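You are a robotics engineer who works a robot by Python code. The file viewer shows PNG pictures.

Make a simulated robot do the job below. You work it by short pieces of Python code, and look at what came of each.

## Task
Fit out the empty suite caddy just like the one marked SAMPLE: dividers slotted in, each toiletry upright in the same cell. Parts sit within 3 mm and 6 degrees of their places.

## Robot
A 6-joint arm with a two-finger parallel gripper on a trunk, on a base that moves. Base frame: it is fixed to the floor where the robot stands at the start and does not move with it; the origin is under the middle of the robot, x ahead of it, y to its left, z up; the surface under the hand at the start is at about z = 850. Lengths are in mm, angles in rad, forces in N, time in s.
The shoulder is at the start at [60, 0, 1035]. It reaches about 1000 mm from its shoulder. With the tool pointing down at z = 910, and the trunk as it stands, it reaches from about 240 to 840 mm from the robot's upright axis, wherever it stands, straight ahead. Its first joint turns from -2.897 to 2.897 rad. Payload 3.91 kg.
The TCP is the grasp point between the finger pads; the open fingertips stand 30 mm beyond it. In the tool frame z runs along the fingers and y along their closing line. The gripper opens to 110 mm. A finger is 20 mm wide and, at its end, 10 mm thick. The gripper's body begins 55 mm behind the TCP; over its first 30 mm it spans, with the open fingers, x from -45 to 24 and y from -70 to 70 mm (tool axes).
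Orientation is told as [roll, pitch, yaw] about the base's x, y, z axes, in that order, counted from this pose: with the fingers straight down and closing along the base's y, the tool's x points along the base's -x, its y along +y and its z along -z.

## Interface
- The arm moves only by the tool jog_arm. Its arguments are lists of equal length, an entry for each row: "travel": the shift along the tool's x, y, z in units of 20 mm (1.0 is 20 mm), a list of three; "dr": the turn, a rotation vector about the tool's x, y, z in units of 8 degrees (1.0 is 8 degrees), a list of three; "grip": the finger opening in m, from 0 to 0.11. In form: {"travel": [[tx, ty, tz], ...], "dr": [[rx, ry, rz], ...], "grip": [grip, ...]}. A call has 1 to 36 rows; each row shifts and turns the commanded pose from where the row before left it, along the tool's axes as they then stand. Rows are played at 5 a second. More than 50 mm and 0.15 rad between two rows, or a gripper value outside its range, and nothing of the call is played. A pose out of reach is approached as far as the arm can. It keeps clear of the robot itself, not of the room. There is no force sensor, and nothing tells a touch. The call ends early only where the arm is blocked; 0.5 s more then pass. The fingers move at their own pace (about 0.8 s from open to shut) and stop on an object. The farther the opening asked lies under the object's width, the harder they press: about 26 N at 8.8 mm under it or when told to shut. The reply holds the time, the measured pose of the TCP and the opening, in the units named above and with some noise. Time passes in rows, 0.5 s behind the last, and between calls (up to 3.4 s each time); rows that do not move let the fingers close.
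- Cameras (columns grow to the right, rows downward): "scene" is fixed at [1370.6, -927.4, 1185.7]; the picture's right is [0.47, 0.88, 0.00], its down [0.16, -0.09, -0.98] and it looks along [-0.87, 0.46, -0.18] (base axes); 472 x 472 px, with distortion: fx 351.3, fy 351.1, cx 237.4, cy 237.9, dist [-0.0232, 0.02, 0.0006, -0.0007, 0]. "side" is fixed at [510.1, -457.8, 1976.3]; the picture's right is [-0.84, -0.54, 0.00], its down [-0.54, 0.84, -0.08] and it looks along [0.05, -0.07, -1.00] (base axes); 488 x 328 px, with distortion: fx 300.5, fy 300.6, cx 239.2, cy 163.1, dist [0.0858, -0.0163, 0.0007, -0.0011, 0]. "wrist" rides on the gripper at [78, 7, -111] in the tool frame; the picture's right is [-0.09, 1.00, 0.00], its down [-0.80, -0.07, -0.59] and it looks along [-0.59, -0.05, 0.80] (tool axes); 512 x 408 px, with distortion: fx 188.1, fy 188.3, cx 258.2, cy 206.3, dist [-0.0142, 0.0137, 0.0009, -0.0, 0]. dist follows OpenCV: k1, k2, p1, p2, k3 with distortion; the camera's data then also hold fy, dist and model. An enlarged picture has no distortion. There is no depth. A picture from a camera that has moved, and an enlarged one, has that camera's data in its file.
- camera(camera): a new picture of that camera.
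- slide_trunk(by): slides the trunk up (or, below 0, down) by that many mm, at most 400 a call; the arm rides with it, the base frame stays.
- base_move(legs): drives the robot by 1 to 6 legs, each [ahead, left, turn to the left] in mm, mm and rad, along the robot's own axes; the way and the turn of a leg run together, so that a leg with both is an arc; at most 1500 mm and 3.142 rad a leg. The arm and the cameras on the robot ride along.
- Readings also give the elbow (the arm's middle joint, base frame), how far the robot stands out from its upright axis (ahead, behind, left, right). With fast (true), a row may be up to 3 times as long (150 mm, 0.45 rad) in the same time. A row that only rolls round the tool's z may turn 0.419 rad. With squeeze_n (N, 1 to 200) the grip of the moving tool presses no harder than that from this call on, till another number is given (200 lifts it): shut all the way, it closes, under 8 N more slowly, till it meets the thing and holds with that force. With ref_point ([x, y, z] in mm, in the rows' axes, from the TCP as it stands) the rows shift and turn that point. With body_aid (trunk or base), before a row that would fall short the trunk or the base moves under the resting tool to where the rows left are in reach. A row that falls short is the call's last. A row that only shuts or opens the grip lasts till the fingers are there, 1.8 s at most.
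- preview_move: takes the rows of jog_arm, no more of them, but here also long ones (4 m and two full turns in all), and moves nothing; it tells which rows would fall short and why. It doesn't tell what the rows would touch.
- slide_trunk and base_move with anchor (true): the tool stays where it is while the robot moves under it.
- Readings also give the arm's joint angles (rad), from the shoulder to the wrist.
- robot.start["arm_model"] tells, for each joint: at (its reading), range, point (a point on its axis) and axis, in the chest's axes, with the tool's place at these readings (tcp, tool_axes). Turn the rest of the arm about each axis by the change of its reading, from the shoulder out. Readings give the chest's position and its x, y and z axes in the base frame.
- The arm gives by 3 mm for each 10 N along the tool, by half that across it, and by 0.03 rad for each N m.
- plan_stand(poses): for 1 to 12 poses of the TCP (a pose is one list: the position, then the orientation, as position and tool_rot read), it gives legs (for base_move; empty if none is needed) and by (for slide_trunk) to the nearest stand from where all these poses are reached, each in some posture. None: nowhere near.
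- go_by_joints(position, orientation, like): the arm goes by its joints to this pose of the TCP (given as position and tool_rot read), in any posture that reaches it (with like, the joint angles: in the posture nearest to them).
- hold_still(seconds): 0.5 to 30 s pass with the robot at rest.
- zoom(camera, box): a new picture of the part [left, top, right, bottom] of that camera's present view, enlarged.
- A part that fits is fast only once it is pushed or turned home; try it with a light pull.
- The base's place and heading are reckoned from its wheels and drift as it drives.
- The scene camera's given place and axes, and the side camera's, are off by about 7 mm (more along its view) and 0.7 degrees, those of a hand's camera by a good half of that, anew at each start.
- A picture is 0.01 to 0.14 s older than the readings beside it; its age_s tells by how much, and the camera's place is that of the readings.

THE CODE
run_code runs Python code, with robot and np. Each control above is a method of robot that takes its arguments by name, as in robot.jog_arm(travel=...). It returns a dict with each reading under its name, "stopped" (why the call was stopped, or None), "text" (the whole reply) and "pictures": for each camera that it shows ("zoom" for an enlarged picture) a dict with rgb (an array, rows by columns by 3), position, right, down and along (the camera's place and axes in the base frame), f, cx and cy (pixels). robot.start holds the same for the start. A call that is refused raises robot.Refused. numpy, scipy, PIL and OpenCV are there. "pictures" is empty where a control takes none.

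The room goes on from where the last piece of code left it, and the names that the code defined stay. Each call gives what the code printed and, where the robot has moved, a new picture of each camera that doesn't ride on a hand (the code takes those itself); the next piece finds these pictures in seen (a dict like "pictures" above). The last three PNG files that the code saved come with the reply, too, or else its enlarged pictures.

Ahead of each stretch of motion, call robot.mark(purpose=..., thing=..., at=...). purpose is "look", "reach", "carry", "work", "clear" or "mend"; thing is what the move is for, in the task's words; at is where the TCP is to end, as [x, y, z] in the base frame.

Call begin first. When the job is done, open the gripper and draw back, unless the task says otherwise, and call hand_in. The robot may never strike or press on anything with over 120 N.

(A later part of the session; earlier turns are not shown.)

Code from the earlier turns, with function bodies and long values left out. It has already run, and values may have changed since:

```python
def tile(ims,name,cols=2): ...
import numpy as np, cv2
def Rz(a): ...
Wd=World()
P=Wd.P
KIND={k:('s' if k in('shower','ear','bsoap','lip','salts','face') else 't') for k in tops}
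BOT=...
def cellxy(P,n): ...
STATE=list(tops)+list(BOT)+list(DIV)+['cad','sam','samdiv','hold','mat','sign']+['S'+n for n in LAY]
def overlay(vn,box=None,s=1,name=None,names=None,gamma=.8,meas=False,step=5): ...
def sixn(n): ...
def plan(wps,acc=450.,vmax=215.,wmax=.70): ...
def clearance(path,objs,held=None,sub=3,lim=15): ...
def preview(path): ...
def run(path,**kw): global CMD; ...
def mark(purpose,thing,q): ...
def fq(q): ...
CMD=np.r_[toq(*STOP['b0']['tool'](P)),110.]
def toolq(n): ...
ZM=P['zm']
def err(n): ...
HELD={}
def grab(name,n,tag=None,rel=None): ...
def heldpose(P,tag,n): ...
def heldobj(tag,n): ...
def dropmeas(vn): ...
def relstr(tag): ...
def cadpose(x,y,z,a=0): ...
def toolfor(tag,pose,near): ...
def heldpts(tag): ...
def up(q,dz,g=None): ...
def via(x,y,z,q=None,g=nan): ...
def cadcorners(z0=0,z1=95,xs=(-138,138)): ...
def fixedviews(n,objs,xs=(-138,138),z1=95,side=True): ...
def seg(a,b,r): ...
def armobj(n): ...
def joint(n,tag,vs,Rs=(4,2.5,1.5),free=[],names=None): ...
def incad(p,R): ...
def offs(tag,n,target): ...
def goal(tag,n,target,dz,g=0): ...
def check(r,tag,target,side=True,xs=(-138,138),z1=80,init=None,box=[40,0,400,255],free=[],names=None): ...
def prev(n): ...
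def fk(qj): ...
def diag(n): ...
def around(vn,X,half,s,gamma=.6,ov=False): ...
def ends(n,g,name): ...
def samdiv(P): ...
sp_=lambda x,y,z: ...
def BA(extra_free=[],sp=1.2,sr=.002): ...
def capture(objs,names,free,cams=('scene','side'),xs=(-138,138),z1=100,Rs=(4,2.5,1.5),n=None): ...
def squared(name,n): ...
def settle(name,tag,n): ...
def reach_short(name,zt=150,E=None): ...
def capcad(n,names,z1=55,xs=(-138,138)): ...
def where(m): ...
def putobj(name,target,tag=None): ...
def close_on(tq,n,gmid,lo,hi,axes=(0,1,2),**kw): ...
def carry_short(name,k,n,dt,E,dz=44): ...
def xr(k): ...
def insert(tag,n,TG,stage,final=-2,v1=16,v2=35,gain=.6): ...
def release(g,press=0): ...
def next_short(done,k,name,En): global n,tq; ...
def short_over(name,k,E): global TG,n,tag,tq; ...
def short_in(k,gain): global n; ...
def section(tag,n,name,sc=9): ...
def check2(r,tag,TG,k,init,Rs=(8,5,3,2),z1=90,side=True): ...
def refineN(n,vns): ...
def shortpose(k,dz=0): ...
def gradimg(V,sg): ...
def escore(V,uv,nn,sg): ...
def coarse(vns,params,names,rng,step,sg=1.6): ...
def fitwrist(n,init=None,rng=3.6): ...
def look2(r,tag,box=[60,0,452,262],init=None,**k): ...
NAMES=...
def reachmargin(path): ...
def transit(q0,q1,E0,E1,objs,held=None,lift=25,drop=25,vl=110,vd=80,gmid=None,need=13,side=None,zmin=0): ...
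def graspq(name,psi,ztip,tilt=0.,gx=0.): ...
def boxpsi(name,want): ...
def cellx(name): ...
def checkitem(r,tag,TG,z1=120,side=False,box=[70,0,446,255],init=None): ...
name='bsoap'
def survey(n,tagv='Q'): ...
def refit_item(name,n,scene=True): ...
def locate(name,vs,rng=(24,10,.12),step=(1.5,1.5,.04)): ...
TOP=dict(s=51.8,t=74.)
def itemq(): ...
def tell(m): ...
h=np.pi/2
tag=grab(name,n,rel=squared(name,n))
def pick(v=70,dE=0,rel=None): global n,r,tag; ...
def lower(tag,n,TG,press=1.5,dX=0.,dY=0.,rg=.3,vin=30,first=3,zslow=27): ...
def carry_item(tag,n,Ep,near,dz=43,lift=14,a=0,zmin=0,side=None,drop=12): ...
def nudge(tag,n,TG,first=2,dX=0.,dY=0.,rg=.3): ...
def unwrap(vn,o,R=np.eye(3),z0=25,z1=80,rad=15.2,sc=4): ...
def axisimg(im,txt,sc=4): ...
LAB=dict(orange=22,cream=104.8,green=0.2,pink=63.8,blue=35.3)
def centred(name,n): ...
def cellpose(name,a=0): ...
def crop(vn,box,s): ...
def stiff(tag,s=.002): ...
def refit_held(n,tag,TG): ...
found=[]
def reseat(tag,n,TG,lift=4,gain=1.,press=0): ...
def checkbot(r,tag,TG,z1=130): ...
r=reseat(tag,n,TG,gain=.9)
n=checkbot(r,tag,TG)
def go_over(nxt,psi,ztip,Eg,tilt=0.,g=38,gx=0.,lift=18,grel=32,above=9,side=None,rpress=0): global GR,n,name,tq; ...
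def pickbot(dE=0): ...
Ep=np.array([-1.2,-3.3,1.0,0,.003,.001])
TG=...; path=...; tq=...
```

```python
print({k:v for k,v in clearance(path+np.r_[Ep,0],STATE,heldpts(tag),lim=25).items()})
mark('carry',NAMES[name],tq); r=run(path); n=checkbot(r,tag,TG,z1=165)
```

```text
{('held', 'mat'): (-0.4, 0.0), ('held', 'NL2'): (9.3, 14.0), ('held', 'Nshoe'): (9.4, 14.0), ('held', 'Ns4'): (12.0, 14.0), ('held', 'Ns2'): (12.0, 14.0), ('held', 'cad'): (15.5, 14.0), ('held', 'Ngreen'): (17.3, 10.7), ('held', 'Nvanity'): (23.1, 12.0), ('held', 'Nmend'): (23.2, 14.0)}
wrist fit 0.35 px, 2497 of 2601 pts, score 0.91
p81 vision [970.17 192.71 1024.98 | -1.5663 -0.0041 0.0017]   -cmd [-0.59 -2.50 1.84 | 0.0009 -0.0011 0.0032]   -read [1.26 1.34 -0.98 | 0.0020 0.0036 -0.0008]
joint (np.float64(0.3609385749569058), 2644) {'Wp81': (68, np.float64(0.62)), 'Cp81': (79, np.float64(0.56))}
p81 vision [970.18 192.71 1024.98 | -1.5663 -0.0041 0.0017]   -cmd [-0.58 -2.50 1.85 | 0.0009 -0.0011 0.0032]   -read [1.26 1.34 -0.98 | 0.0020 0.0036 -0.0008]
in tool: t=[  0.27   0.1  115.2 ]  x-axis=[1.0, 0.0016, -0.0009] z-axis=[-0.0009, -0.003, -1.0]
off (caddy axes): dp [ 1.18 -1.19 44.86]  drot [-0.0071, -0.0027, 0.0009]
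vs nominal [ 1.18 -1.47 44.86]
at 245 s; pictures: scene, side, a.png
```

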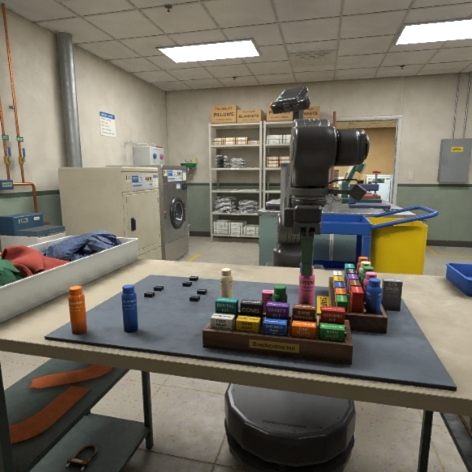

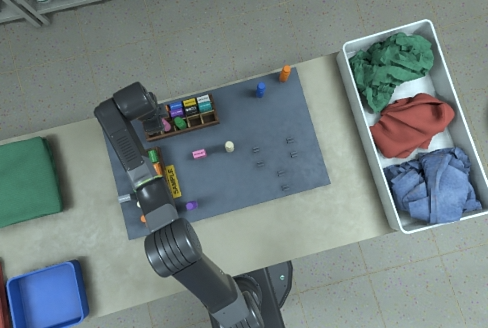

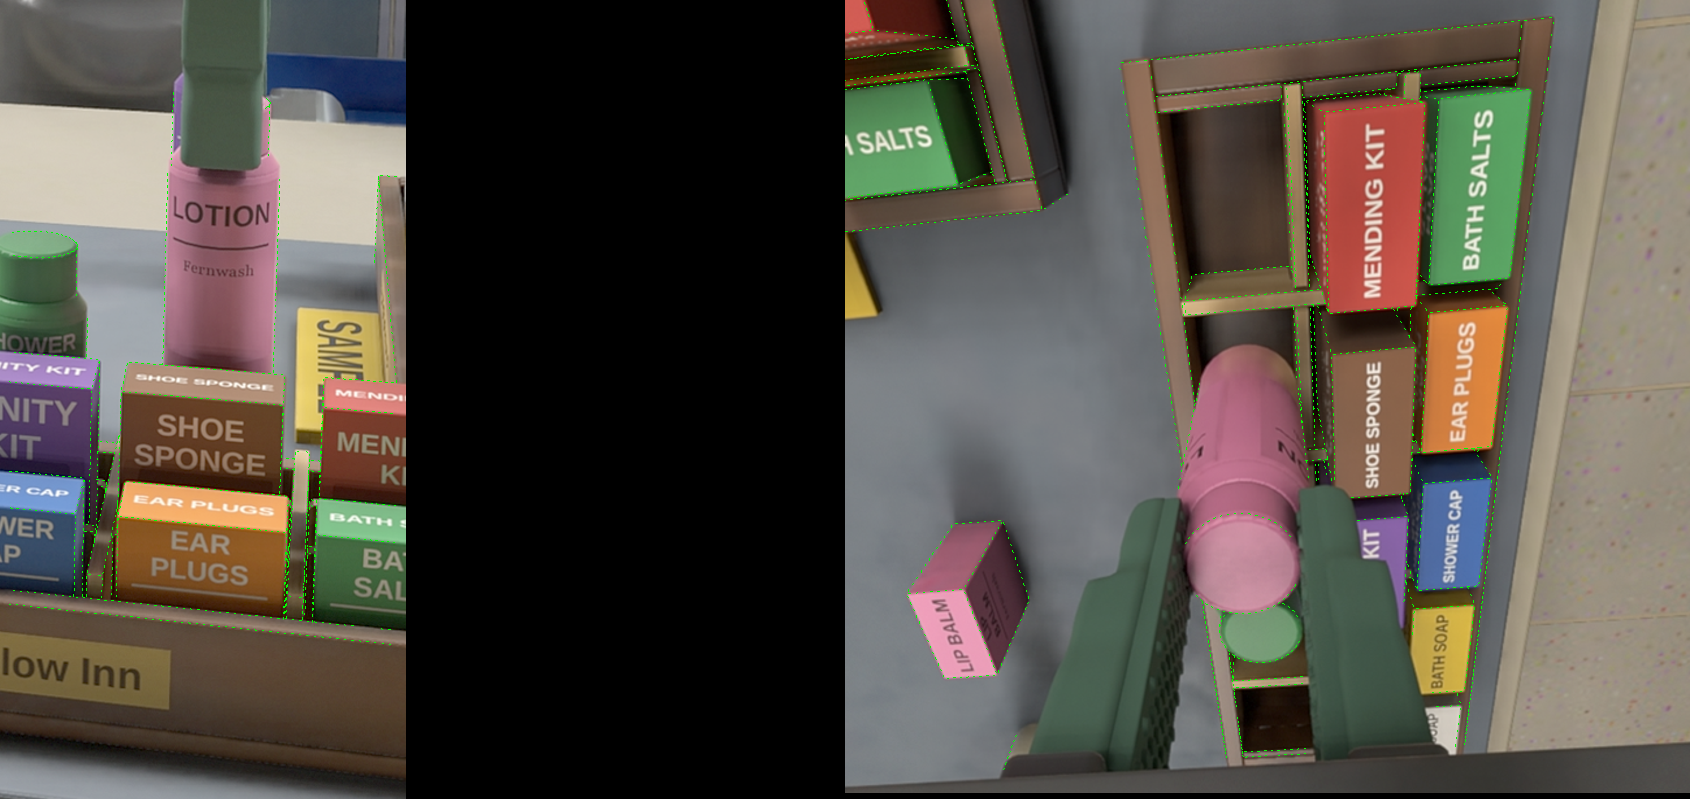

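```python
r=lower(tag,n,TG,press=-4,dX=-.5,dY=-0.3,rg=.4,first=3); n=checkbot(r,tag,TG)
```

```text
correction [-0.36 -0.76 -3.  ] [-0.0004, 0.0028, -0.0011] here 44.9
wrist fit 0.40 px, 2262 of 2430 pts, score 0.91
p82 vision [969.61 192.33 983.75 | -1.5662 0.0032 -0.0009]   -cmd [-0.79 -2.13 1.47 | 0.0014 0.0034 0.0016]   -read [1.59 0.02 0.46 | 0.0000 -0.0011 -0.0024]
joint (np.float64(0.4045935055527541), 2360) {'Wp82': (65, np.float64(0.32)), 'Cp82': (34, np.float64(0.49))}
p82 vision [969.61 192.33 983.76 | -1.5662 0.0032 -0.0009]   -cmd [-0.79 -2.13 1.48 | 0.0014 0.0034 0.0017]   -read [1.60 0.02 0.47 | 0.0000 -0.0011 -0.0024]
in tool: t=[  0.43  -0.   115.04]  x-axis=[1.0, 0.0016, -0.0008] z-axis=[-0.0008, -0.0009, -1.0]
off (caddy axes): dp [0.66 0.32 3.79]  drot [0.0023, 0.0001, 0.001]
vs nominal [0.66 0.03 3.79]
at 246 s; pictures: scene, side, a.png
```

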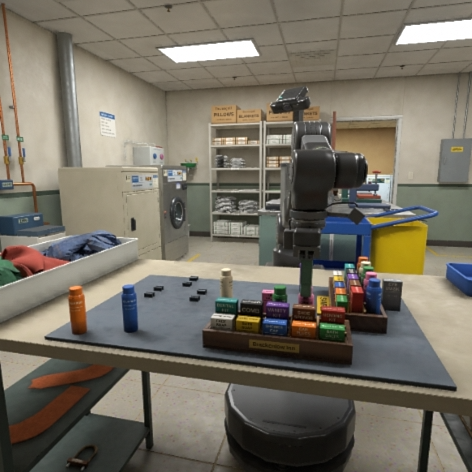

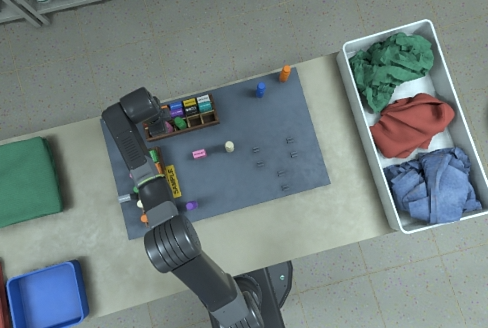

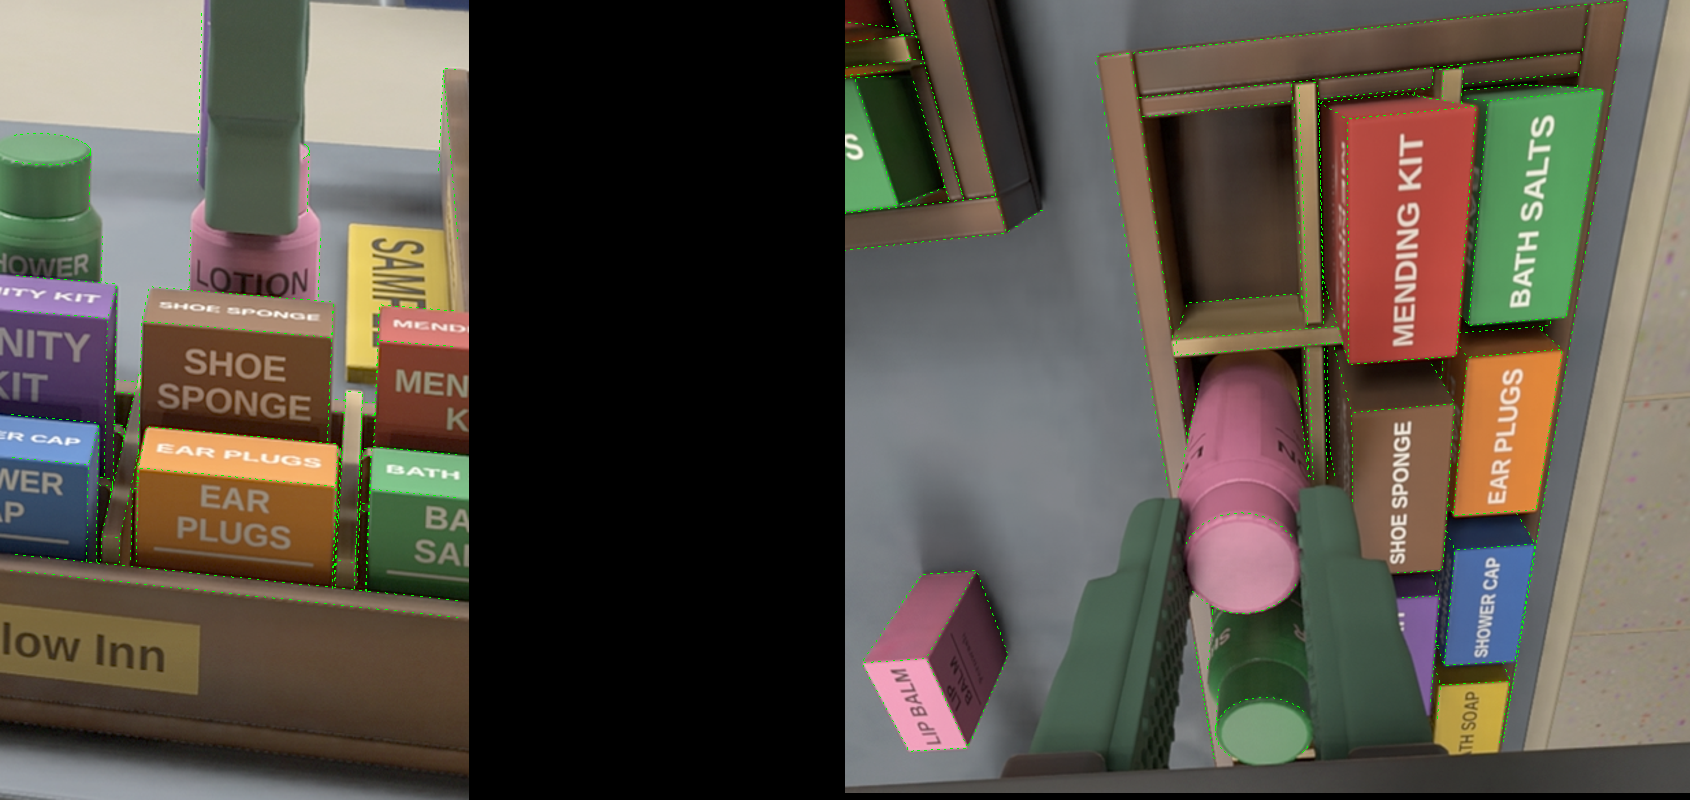

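```python
def setdown(tag,n,TG,press=2.,gain=.6):
    pb=heldpose(P,tag,n)[0]; d=np.zeros(7); d[:2]=gain*(TG[0]-pb)[:2]; dz=pb[2]-TG[0][2]; print('shift',d[:2].round(2),'down',round(dz+press,1))
    return run(np.array([CMD,up(CMD+d,-.3*dz),up(CMD+d,-dz*.8),up(CMD+d,-dz-press)]))
r=setdown(tag,n,TG,press=1.8,gain=.4); n=checkbot(r,tag,TG)
```

```text
shift [ 0.13 -0.26] down 5.6
wrist fit 0.42 px, 2259 of 2389 pts, score 0.90
p83 vision [969.71 192.11 980.49 | -1.5663 0.0030 -0.0006]   -cmd [-0.81 -2.08 3.80 | 0.0013 0.0031 0.0019]   -read [-0.12 0.35 1.01 | -0.0021 0.0007 -0.0021]
joint (np.float64(0.4240773623111479), 2355) {'Wp83': (68, np.float64(0.39)), 'Cp83': (30, np.float64(0.45))}
p83 vision [969.71 192.11 980.49 | -1.5663 0.0030 -0.0007]   -cmd [-0.81 -2.08 3.80 | 0.0013 0.0032 0.0019]   -read [-0.11 0.35 1.01 | -0.0021 0.0007 -0.0022]
in tool: t=[  0.42   0.02 114.92]  x-axis=[1.0, 0.0016, -0.0009] z-axis=[-0.0009, -0.0022, -1.0]
off (caddy axes): dp [0.46 0.17 0.64]  drot [0.0008, -0.0002, 0.0009]
vs nominal [ 0.46 -0.11  0.64]
at 247 s; pictures: scene, side, a.png
```

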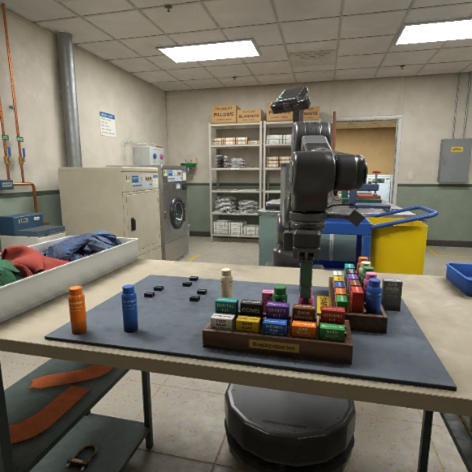

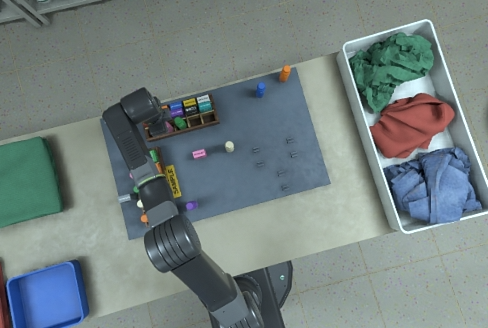

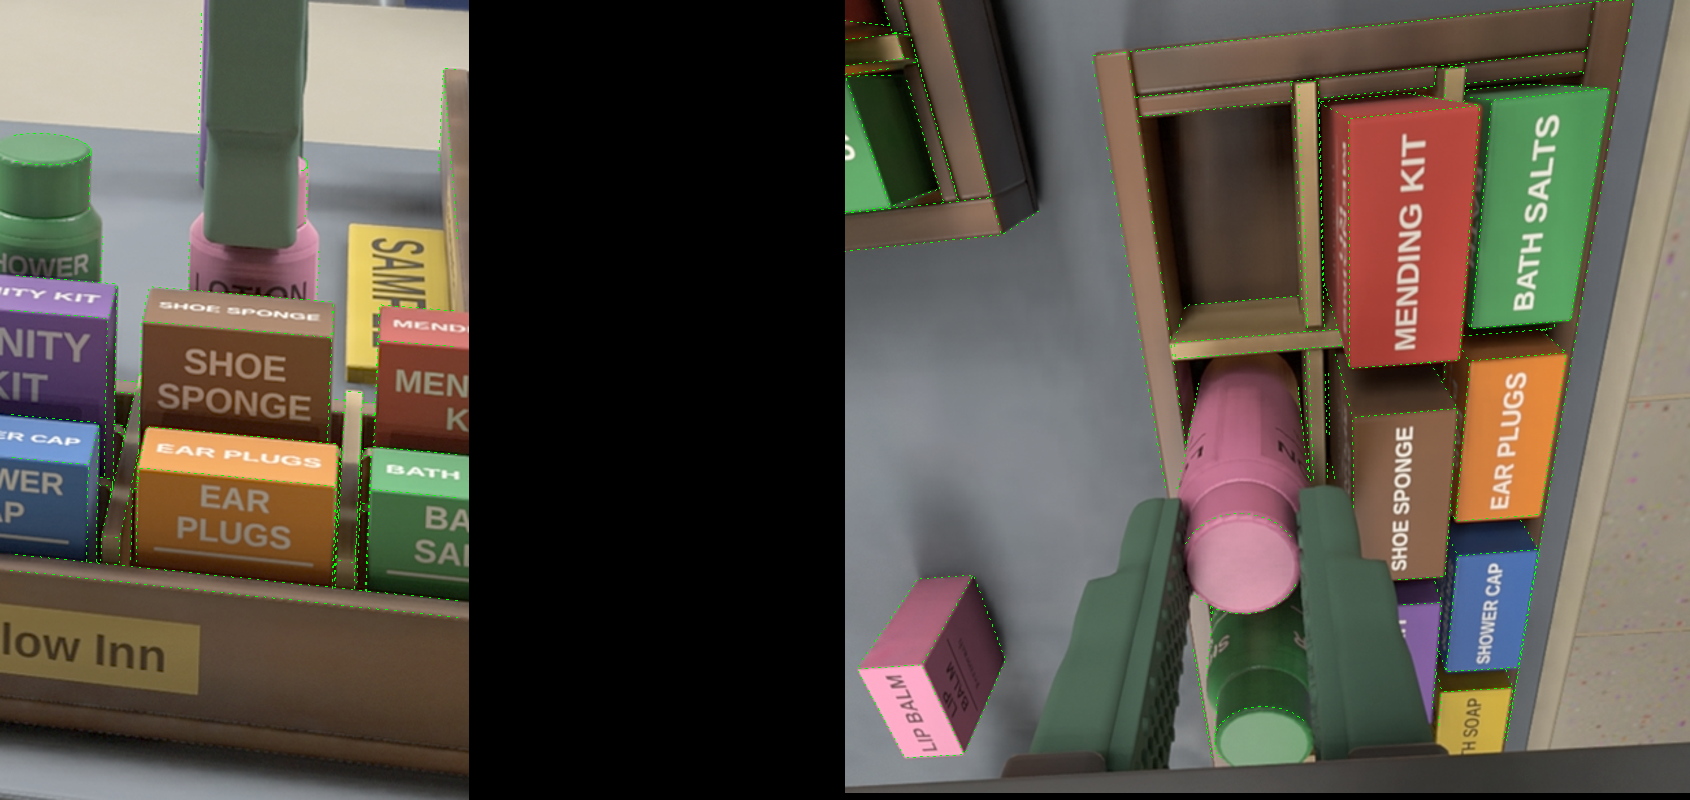

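```python
for tl in(-.1,-.14,-.18,-.22):
    q=graspq('blue',np.radians(-90+LAB['blue']),85,tl); print('blue',tl,[round(float(reachmargin([up(np.r_[q,0],z)])),1) for z in(0,25,50,80)])
for ps in(-27,-40,-50):
  for tl in(-.36,-.42,-.48,-.54):
    q=graspq('orange',np.radians(ps),85,tl); print('orange',ps,tl,[round(float(reachmargin([up(np.r_[q,0],z)])),1) for z in(0,25,50,80)])
```

```text
blue -0.1 [22.1, 15.3, 7.7, -2.4]
blue -0.14 [29.7, 22.9, 15.3, 5.2]
blue -0.18 [37.4, 30.5, 22.9, 12.7]
blue -0.22 [45.1, 38.2, 30.5, 20.4]
orange -27 -0.36 [17.7, 11.3, 4.2, -5.3]
orange -27 -0.42 [31.6, 25.3, 18.3, 8.8]
orange -27 -0.48 [45.4, 39.2, 32.2, 22.8]
orange -27 -0.54 [58.9, 52.8, 46.0, 36.7]
orange -40 -0.36 [15.2, 8.8, 1.8, -7.7]
orange -40 -0.42 [28.7, 22.4, 15.4, 6.0]
orange -40 -0.48 [42.0, 35.8, 28.9, 19.5]
orange -40 -0.54 [55.1, 49.0, 42.2, 33.0]
orange -50 -0.36 [10.2, 3.9, -3.1, -12.5]
orange -50 -0.42 [22.9, 16.6, 9.7, 0.3]
orange -50 -0.48 [35.3, 29.2, 22.3, 13.0]
orange -50 -0.54 [47.5, 41.5, 34.7, 25.6]
at 247 s; pictures: none, as the robot has not moved
```

```python
go_over('blue',-90+LAB['blue'],84.3,np.array([-2.4,-3.0,0.3,0,.001,.002]),tilt=-.17,g=40,lift=22,grel=36,rpress=.8)
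```

```text
transit z 162 rows 14 reach margin 23.4 bad {} near {('hand', 'Npink'): 4.6, ('hand', 'Nshoe'): 8.8, ('hand', 'blue'): 13.2}
wrist fit 0.36 px, 148 of 154 pts, score 0.92
p84 vision [1013.61 -165.36 996.20 | -0.9574 -0.0075 -0.1666]   -cmd [-0.56 -3.49 1.52 | -0.0027 -0.0065 0.0054]   -read [0.10 -1.16 -1.09 | 0.0013 0.0004 -0.0006]
blue score 0.93 (np.float64(0.6697492358820699), 206) shift [ 0.07 -0.12]
off target [1.76 -0.36 25.41 | -0.0027 -0.0075 0.0034]
(np.float64(0.3198508967707815), 948)
pink    off its place [0.21 0.01 0.  ] deg [0.   0.   0.05]
at 252 s; pictures: scene, side, a.png, b.png
```

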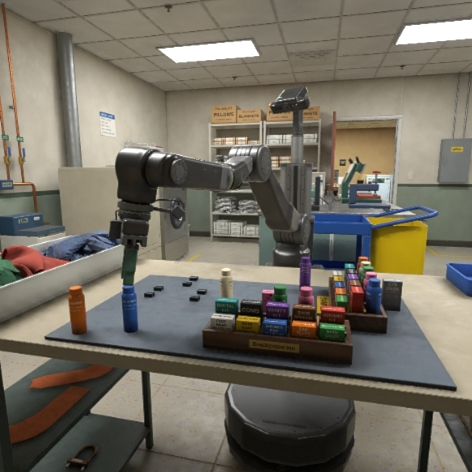

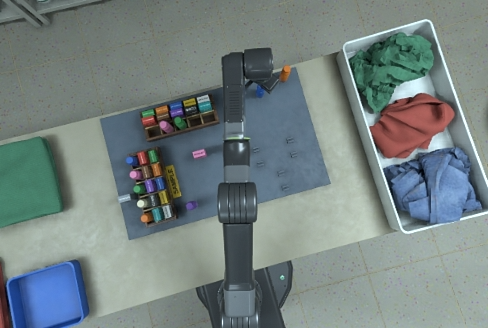

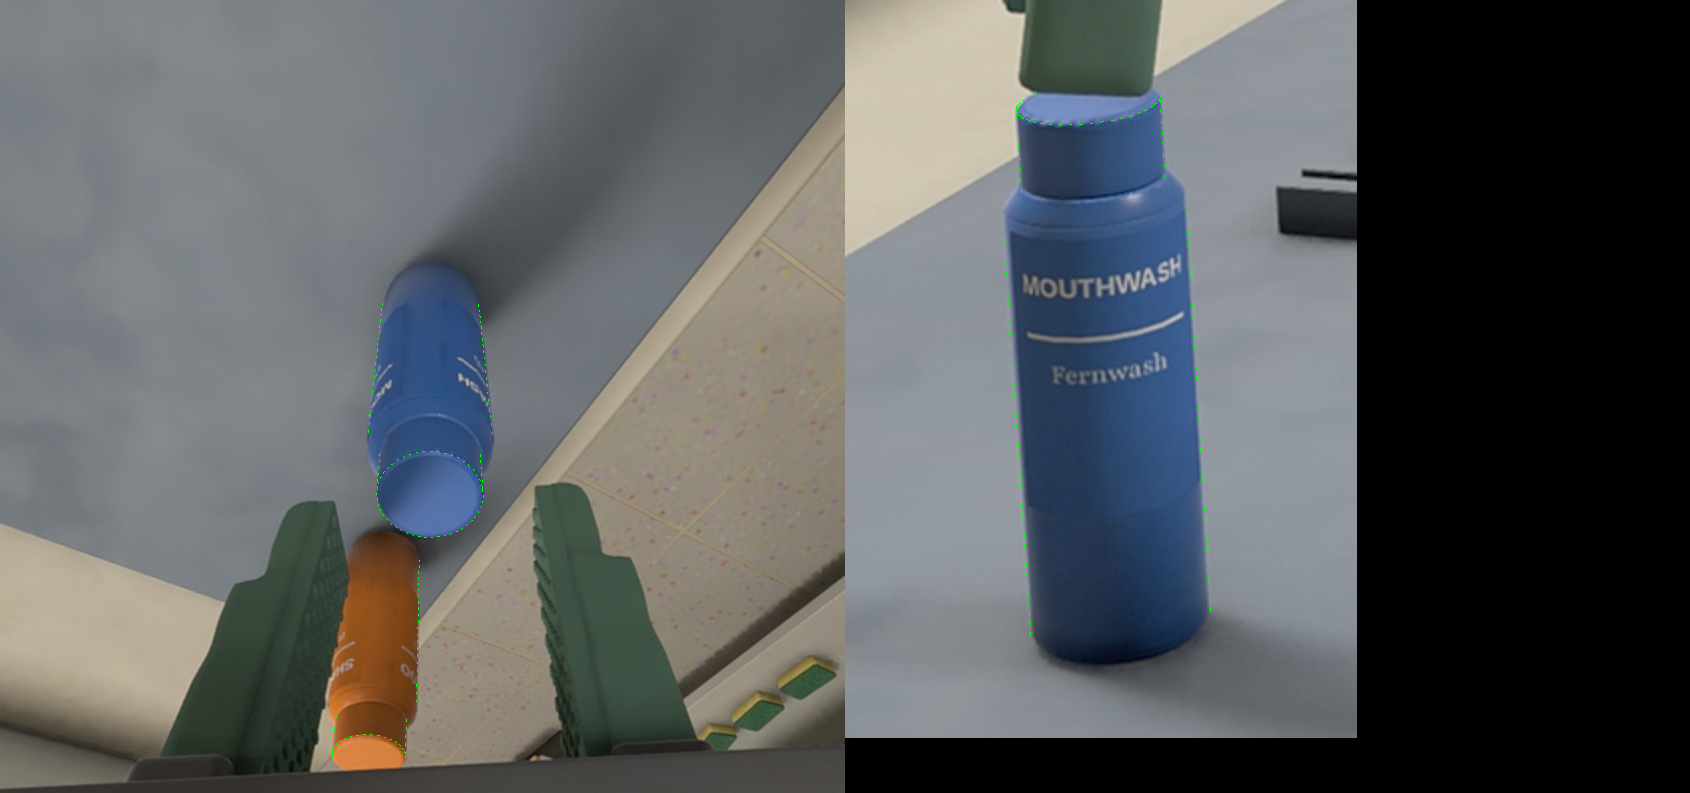

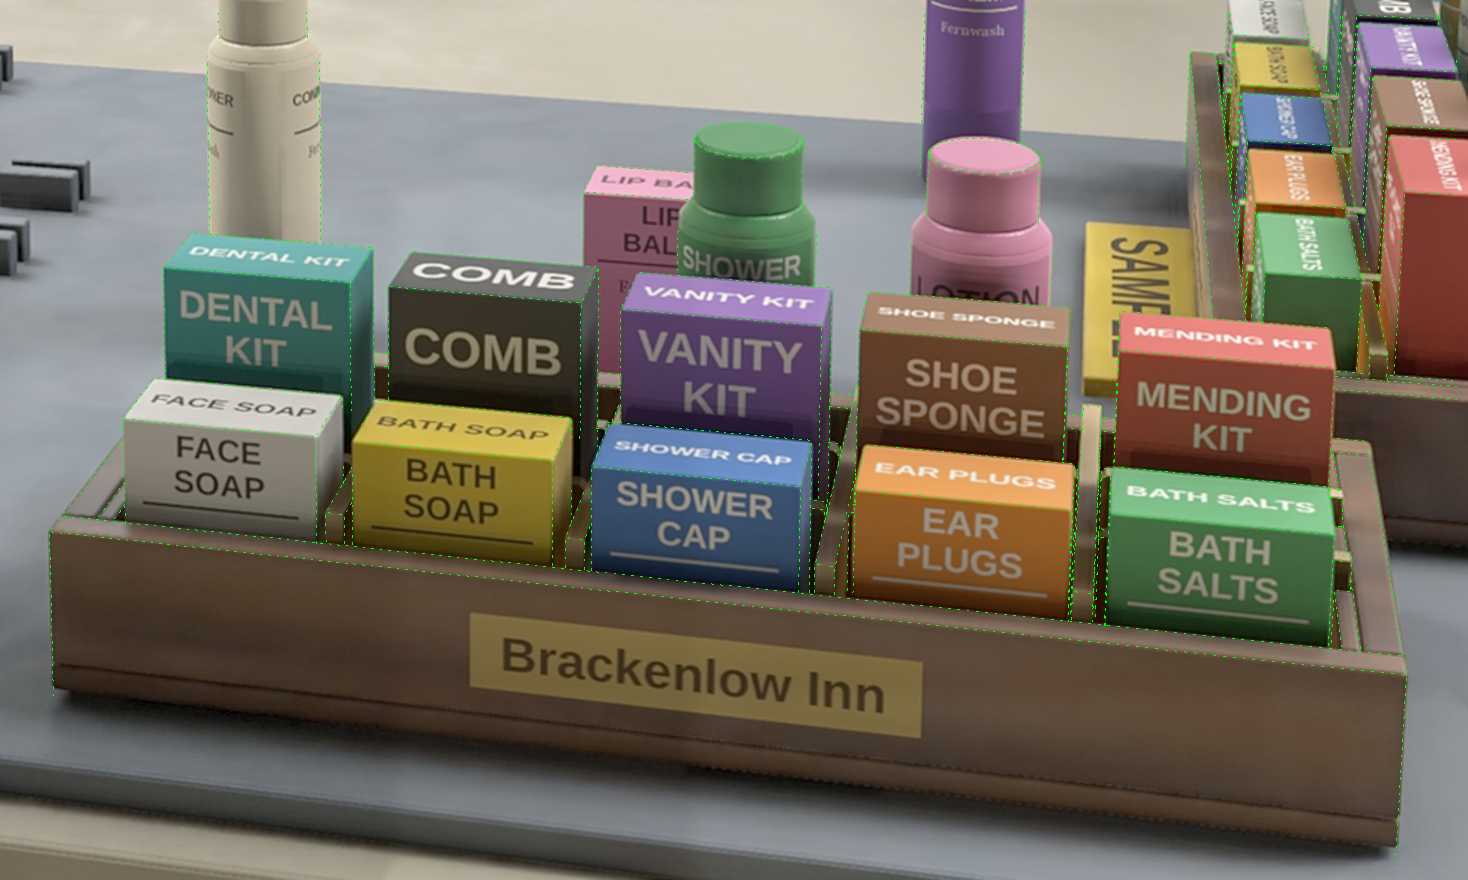

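```python
sc=pickbot(np.array([-.7,.5,-.3,0,0,0]))
Ep=np.array([-1.0,-2.6,1.6,0,.003,.001])
for sd in (None,(905,120),(900,200)):
    try: TG,tq,path=carry_item(tag,n,Ep,near=-h,dz=44,drop=14,lift=14,side=sd); print(np.linalg.norm(np.diff(path[:,:3],axis=0),axis=1).sum().round())
    except AssertionError: pass
```

```text
descent {('hand', 'blue'): (7.1, 3.0)}
grip 23.1
wrist fit 0.12 px, 19 of 24 pts, score 0.98
p85 vision [1010.86 -164.37 972.39 | -0.9589 0.0036 -0.1681]   -cmd [-2.25 -2.36 2.82 | -0.0055 0.0003 0.0047]   -read [-0.84 -0.45 0.00 | -0.0001 -0.0005 -0.0001]
held score 0.8111022170667401 [np.float64(-1.2), np.float64(0.2), np.float64(-0.0)]
in tool: t=[ 13.24   0.   114.87]  x-axis=[0.9859, -0.0045, -0.1673] z-axis=[-0.1673, 0.0, -0.9859]
transit z 236 rows 17 reach margin 5.3 bad {('held', 'Npink'): (8.9, 13.3)} near {('held', 'mat'): 0.9, ('held', 'Nmend'): 8.7, ('held', 'Npink'): 8.9, ('held', 'NL2'): 9.3, ('held', 'Ns2'): 12.1}
transit z 236 rows 17 reach margin 10.0 bad {('held', 'Npink'): (9.4, 13.7)} near {('held', 'mat'): 0.9, ('held', 'Nmend'): 8.7, ('held', 'NL2'): 9.3, ('held', 'Npink'): 9.4, ('held', 'Ns2'): 12.1}
transit z 228 rows 18 reach margin 11.9 bad {} near {('held', 'mat'): 0.9, ('held', 'Nmend'): 8.7, ('held', 'NL2'): 9.3, ('held', 'Ns2'): 12.1, ('held', 'Npink'): 13.0}
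place [969.66 248.49 980.39 | -1.5741 0.0000 -0.1681]
587.0
at 254 s; pictures: scene, side, c.png
```

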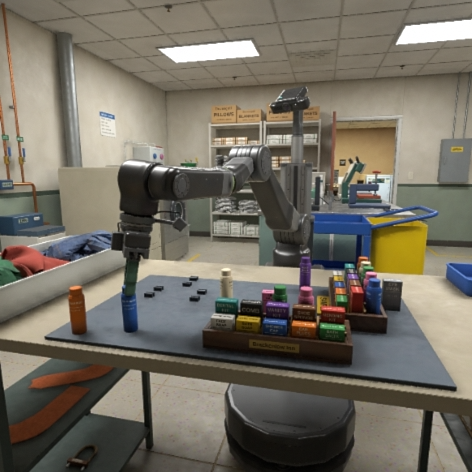

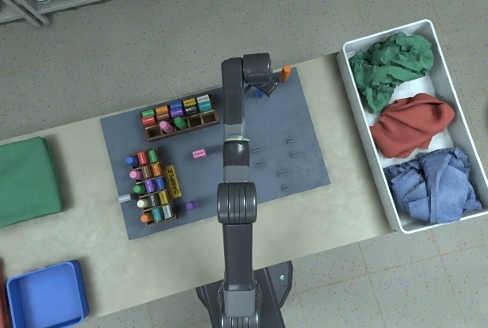

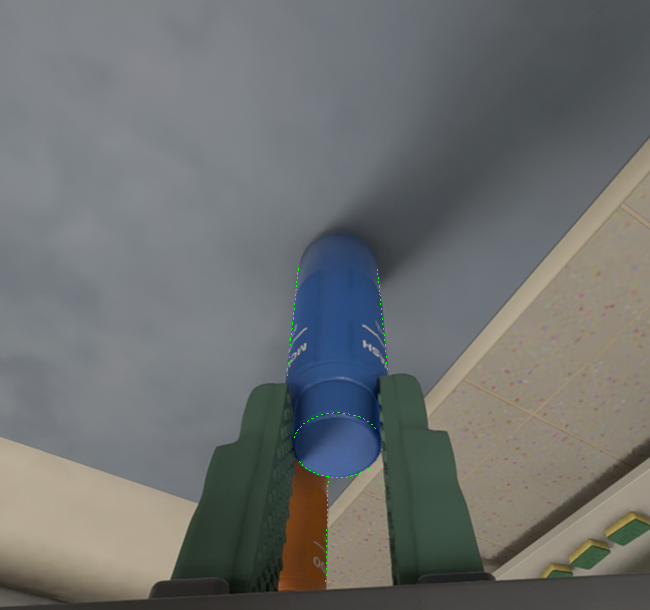

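```python
hk=tag+'@'+n
for a in 'xyz': Wd.par(tag+'.'+a,0,1.5)
stiff(tag,.004)
Wd.par(tag+'.rx',0,.01)
for R_ in(4,2.5,1.5):
    Wd.measure('W'+n,R_,names=[hk]); out=Wd.solve([tag+'.x',tag+'.y',tag+'.z'],[('W'+n,hk)],c=.6,it=3)
print(out,relstr(tag))
TG=cellpose(name); tq=toolfor(tag,TG,-h); qh=up(tq-Ep,44,0)
w=[(CMD,0,0),(up(CMD,18),12,90),(via(985,-50,ZM+240,None,0),70,215),(via(qh[0],qh[1]-2,ZM+246,None,0),26,200),(up(qh,18),6,130),(qh,0,80)]
path=plan(w); print(len(path)-1,reachmargin(path),clearance(path+np.r_[Ep,0],STATE,heldpts(tag),lim=25)); print(preview(path))
```

```text
(np.float64(0.39583740227624653), 78) in tool: t=[ 12.93   0.26 114.08]  x-axis=[0.9859, -0.0045, -0.1673] z-axis=[-0.1673, 0.0, -0.9859]
17 30.32430487308409 {('held', 'mat'): (0.5, 0.0), ('held', 'Nmend'): (8.7, 17.0), ('held', 'NL2'): (9.3, 17.0), ('held', 'Ns2'): (12.1, 17.0), ('held', 'cad'): (15.5, 17.0), ('held', 'Npink'): (19.2, 14.7), ('held', 'Nshoe'): (23.8, 15.0)}
every row is in reach
at 254 s; pictures: scene, side
```

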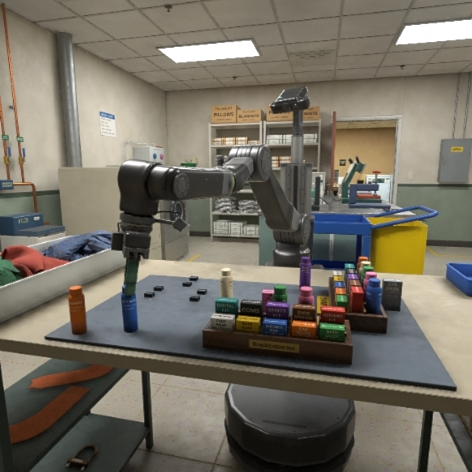

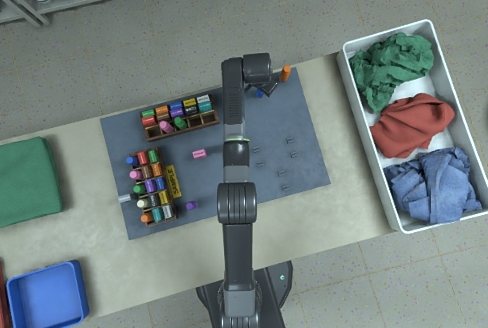

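```python
mark('carry',NAMES[name],tq); r=run(path); n=checkbot(r,tag,TG,z1=165)
```

```text
wrist fit 0.34 px, 2036 of 2136 pts, score 0.91
p86 vision [968.32 247.86 1024.32 | -1.5742 -0.0055 -0.1684]   -cmd [-2.08 -3.40 2.36 | -0.0001 -0.0025 0.0007]   -read [-0.22 1.11 -0.26 | 0.0006 0.0012 -0.0019]
joint (np.float64(0.3615299324577225), 2203) {'Wp86': (81, np.float64(0.46)), 'Cp86': (82, np.float64(0.7))}
p86 vision [968.31 247.86 1024.33 | -1.5742 -0.0056 -0.1683]   -cmd [-2.09 -3.41 2.37 | -0.0001 -0.0026 0.0007]   -read [-0.23 1.10 -0.25 | 0.0006 0.0011 -0.0018]
in tool: t=[ 13.31   0.09 114.22]  x-axis=[0.985, -0.0044, -0.1726] z-axis=[-0.1726, 0.0002, -0.985]
off (caddy axes): dp [-0.49  0.62 44.57]  drot [-0.0054, -0.0051, 0.0004]
vs nominal [-0.49  0.27 44.57]
at 258 s; pictures: scene, side, a.png
```

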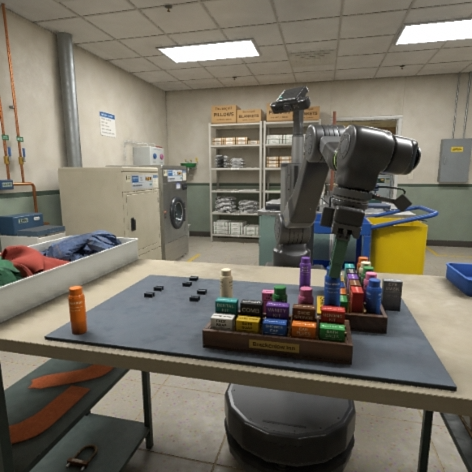

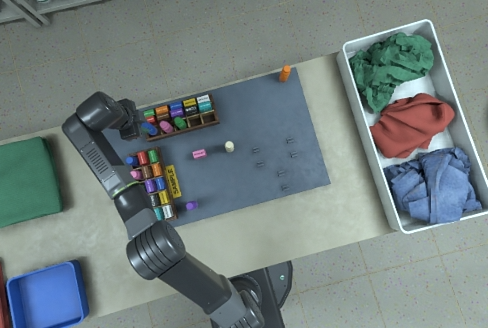

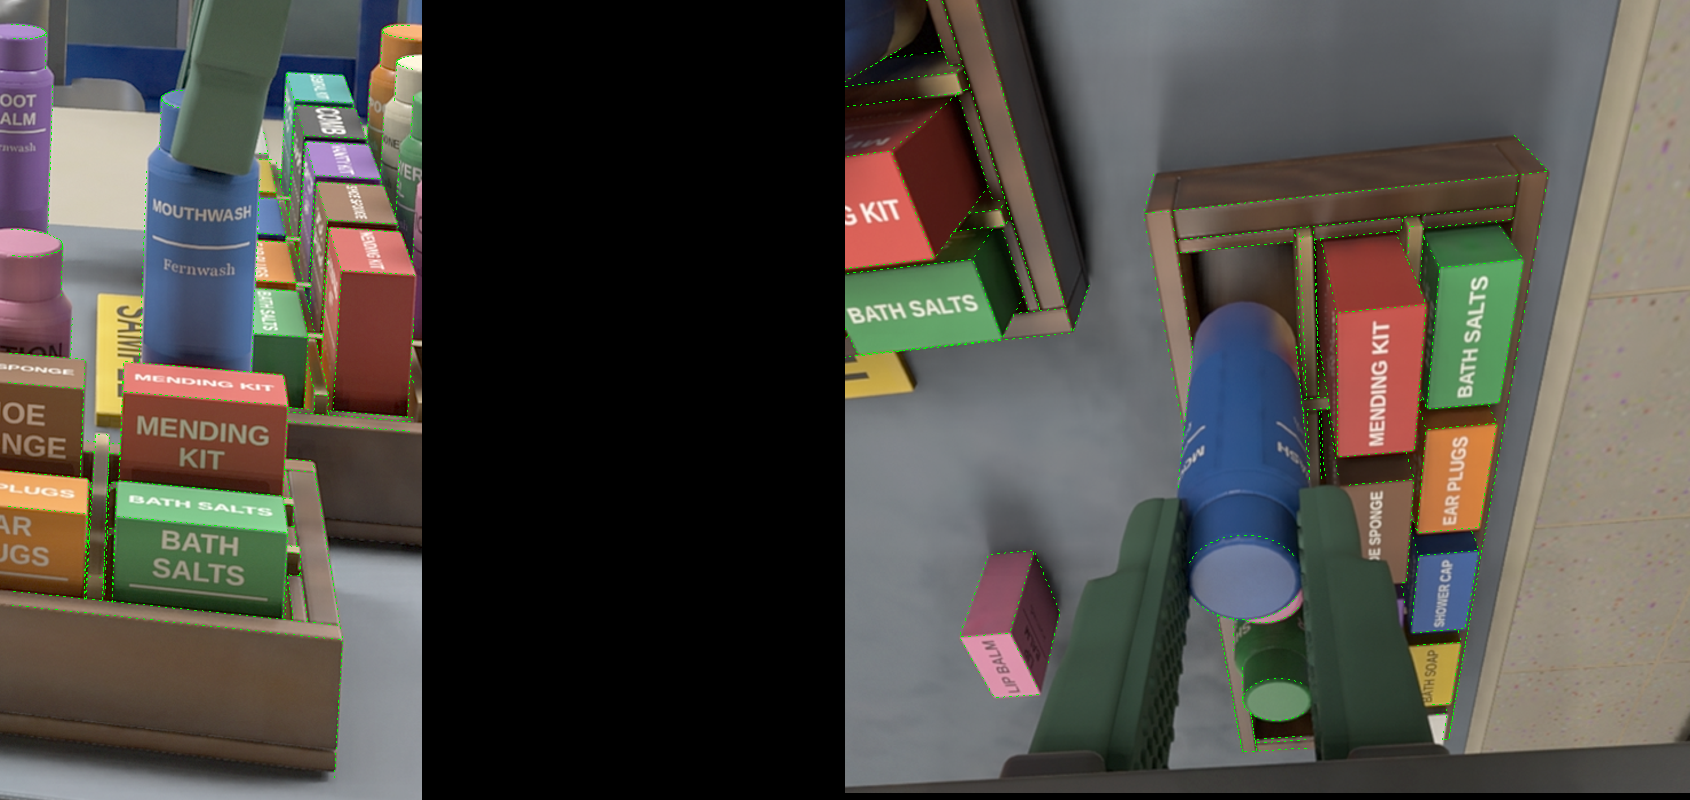

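```python
r=lower(tag,n,TG,press=-3.5,dX=.7,dY=0.5,rg=.3,first=3); n=checkbot(r,tag,TG)
```

```text
correction [ 0.1   0.16 -3.01] [0.0, 0.0016, -0.0015] here 44.6
wrist fit 0.37 px, 1664 of 1797 pts, score 0.91
p87 vision [968.71 248.52 983.20 | -1.5744 -0.0052 -0.1688]   -cmd [-1.79 -2.91 2.31 | -0.0003 -0.0038 0.0018]   -read [0.60 0.14 1.78 | 0.0004 0.0015 -0.0004]
joint (np.float64(0.3600658837649843), 1778) {'Wp87': (78, np.float64(0.22)), 'Cp87': (39, np.float64(0.4))}
p87 vision [968.71 248.51 983.20 | -1.5744 -0.0052 -0.1687]   -cmd [-1.80 -2.91 2.32 | -0.0003 -0.0038 0.0019]   -read [0.59 0.14 1.79 | 0.0004 0.0015 -0.0003]
in tool: t=[ 13.13  -0.01 114.21]  x-axis=[0.9857, -0.0042, -0.1684] z-axis=[-0.1684, 0.0016, -0.9857]
off (caddy axes): dp [-0.05  0.36  3.49]  drot [-0.0036, -0.0005, -0.0001]
vs nominal [-0.05  0.02  3.49]
at 260 s; pictures: scene, side, a.png
```

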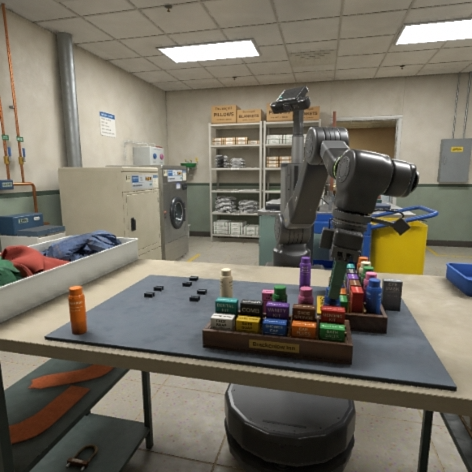

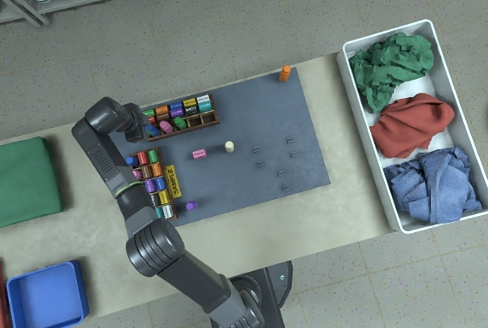

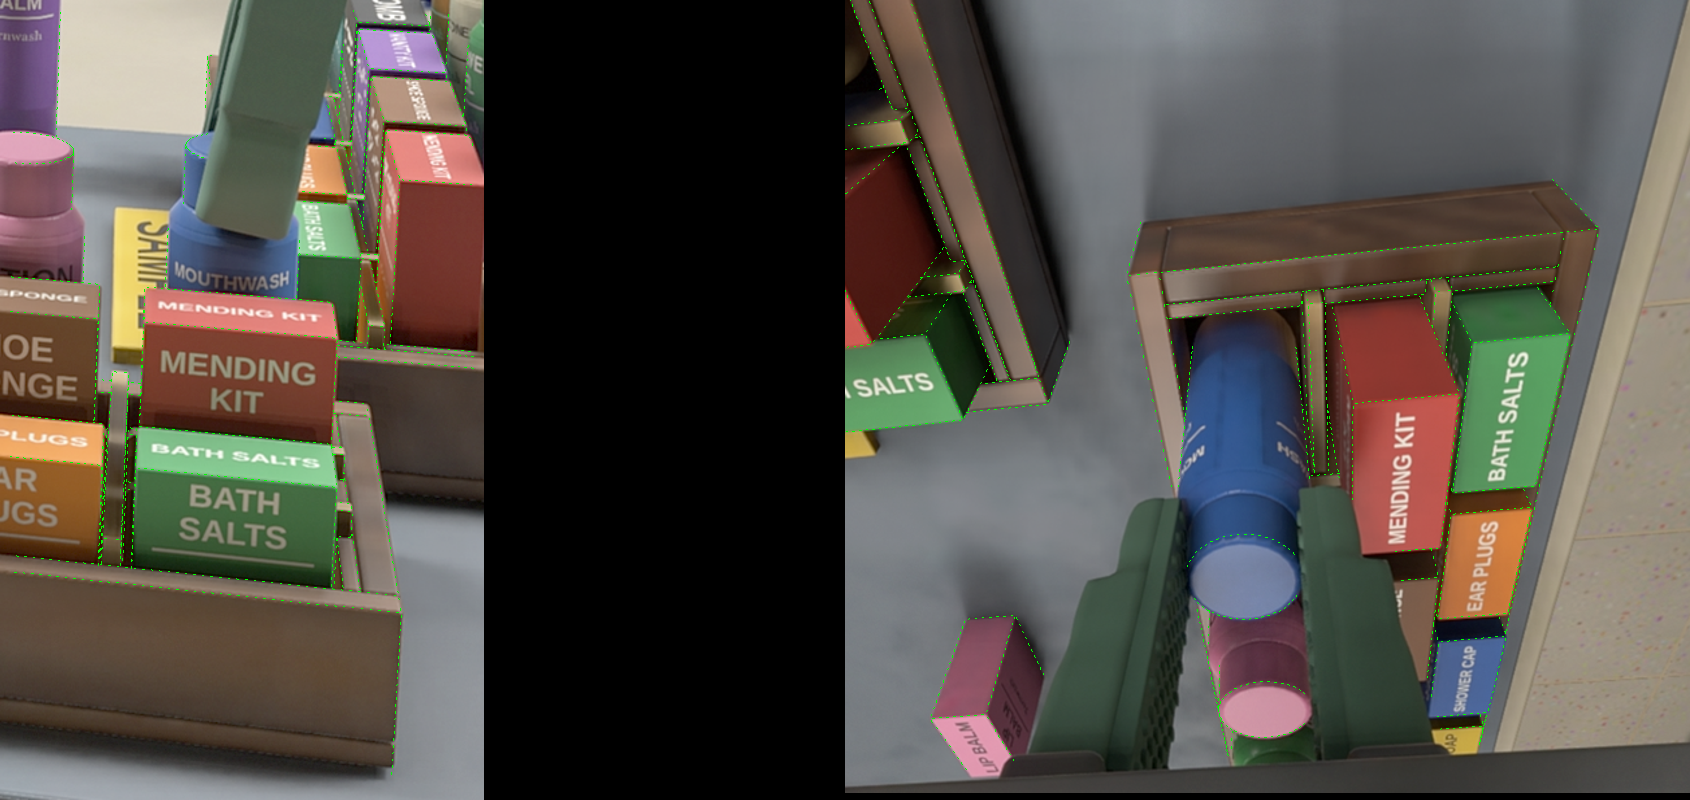

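```python
r=setdown(tag,n,TG,press=1.8,gain=0); n=checkbot(r,tag,TG)
```

```text
shift [0. 0.] down 5.3
wrist fit 0.36 px, 1648 of 1763 pts, score 0.91
p88 vision [968.60 248.40 979.73 | -1.5746 -0.0057 -0.1707]   -cmd [-1.90 -3.03 4.14 | -0.0005 -0.0044 -0.0001]   -read [0.55 -0.05 -0.48 | 0.0013 -0.0010 0.0008]
joint (np.float64(0.3622019762568921), 1764) {'Wp88': (78, np.float64(0.24)), 'Cp88': (37, np.float64(0.48))}
p88 vision [968.59 248.40 979.73 | -1.5745 -0.0059 -0.1708]   -cmd [-1.92 -3.02 4.14 | -0.0004 -0.0045 -0.0002]   -read [0.54 -0.05 -0.47 | 0.0014 -0.0012 0.0007]
in tool: t=[ 13.15  -0.02 114.26]  x-axis=[0.9857, -0.0042, -0.1687] z-axis=[-0.1687, 0.0022, -0.9857]
off (caddy axes): dp [-0.39  0.42 -0.02]  drot [-0.0037, 0.0012, -0.0002]
vs nominal [-0.39  0.08 -0.02]
at 261 s; pictures: scene, side, a.png
```

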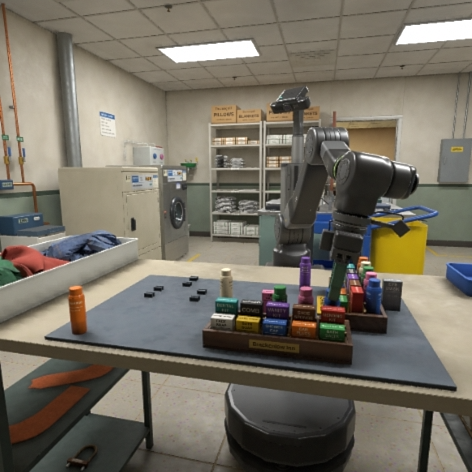

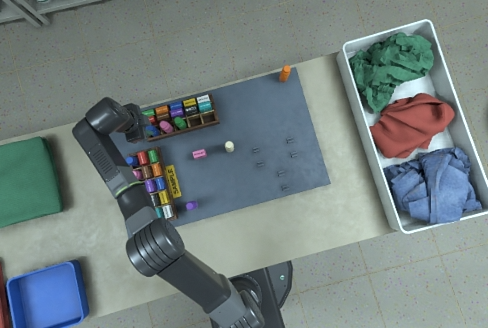

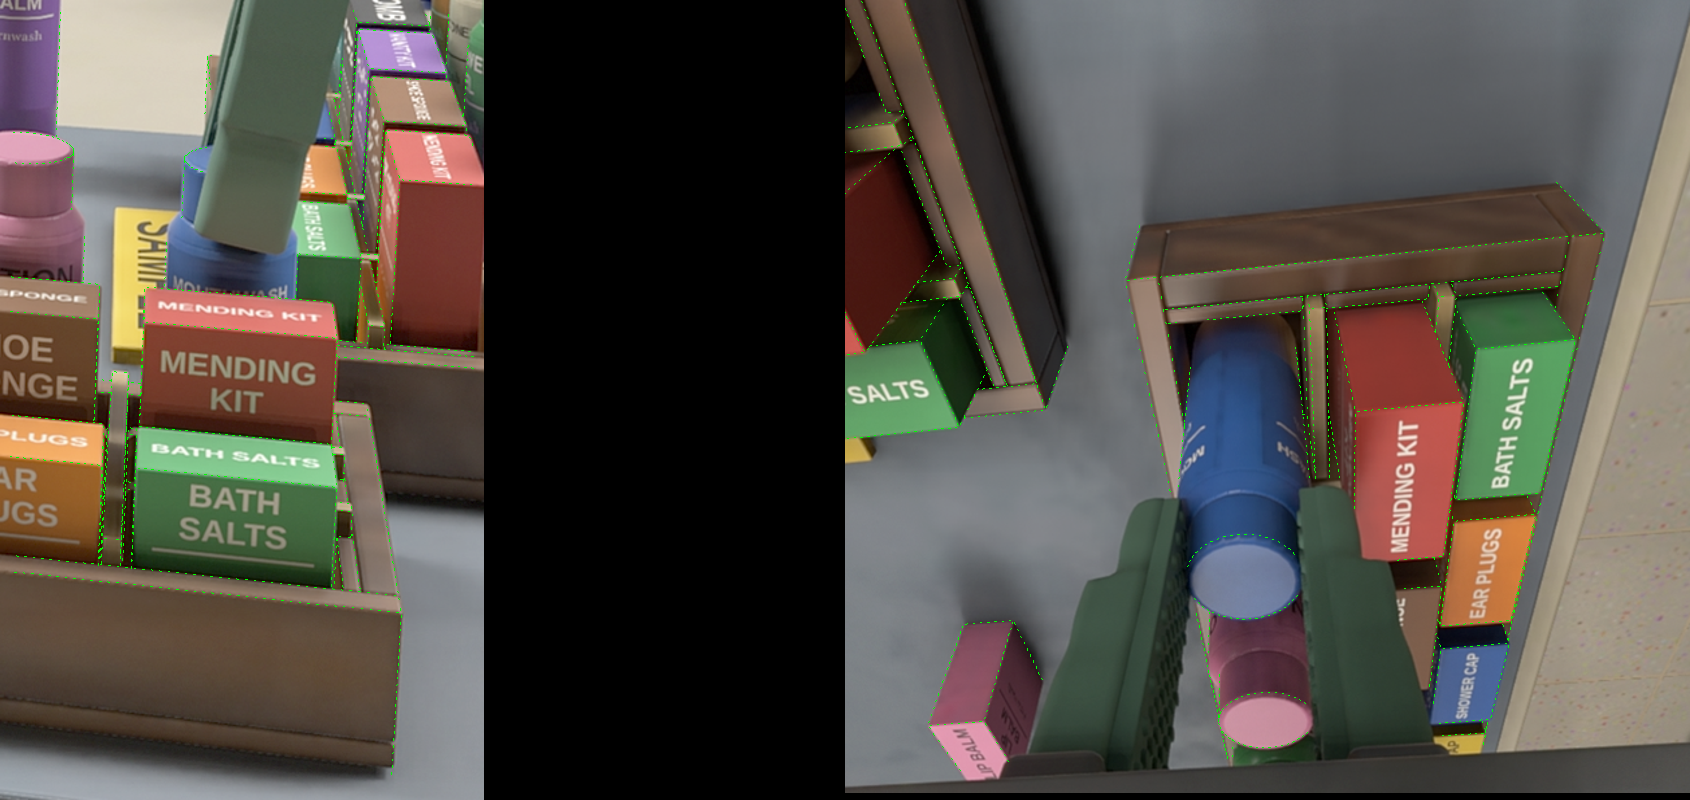

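```python
go_over('orange',-32,85.5,np.array([-2.4,-2.8,0.8,0,.001,.003]),tilt=-.45,g=40,lift=24,grel=36,rpress=0)
```

```text
transit z 161 rows 18 reach margin 26.5 bad {} near {('hand', 'Nblue'): 4.5, ('hand', 'Nmend'): 7.5, ('hand', 'orange'): 13.5}
wrist fit 0.31 px, 129 of 129 pts, score 0.93
p89 vision [1038.21 -264.59 994.13 | -0.5643 -0.0057 -0.4494]   -cmd [-1.67 -3.91 -0.15 | -0.0058 -0.0047 0.0036]   -read [-1.43 -0.71 0.19 | -0.0001 -0.0002 -0.0011]
orange score 0.96 (np.float64(0.440025113254662), 268) shift [-0.07  0.04]
off target [0.80 -1.15 24.70 | -0.0058 -0.0057 0.0006]
(np.float64(0.327359865434653), 955)
blue    off its place [ 0.1  -0.14  0.  ] deg [ 0.    0.   -0.01]
at 266 s; pictures: scene, side, a.png, b.png
```

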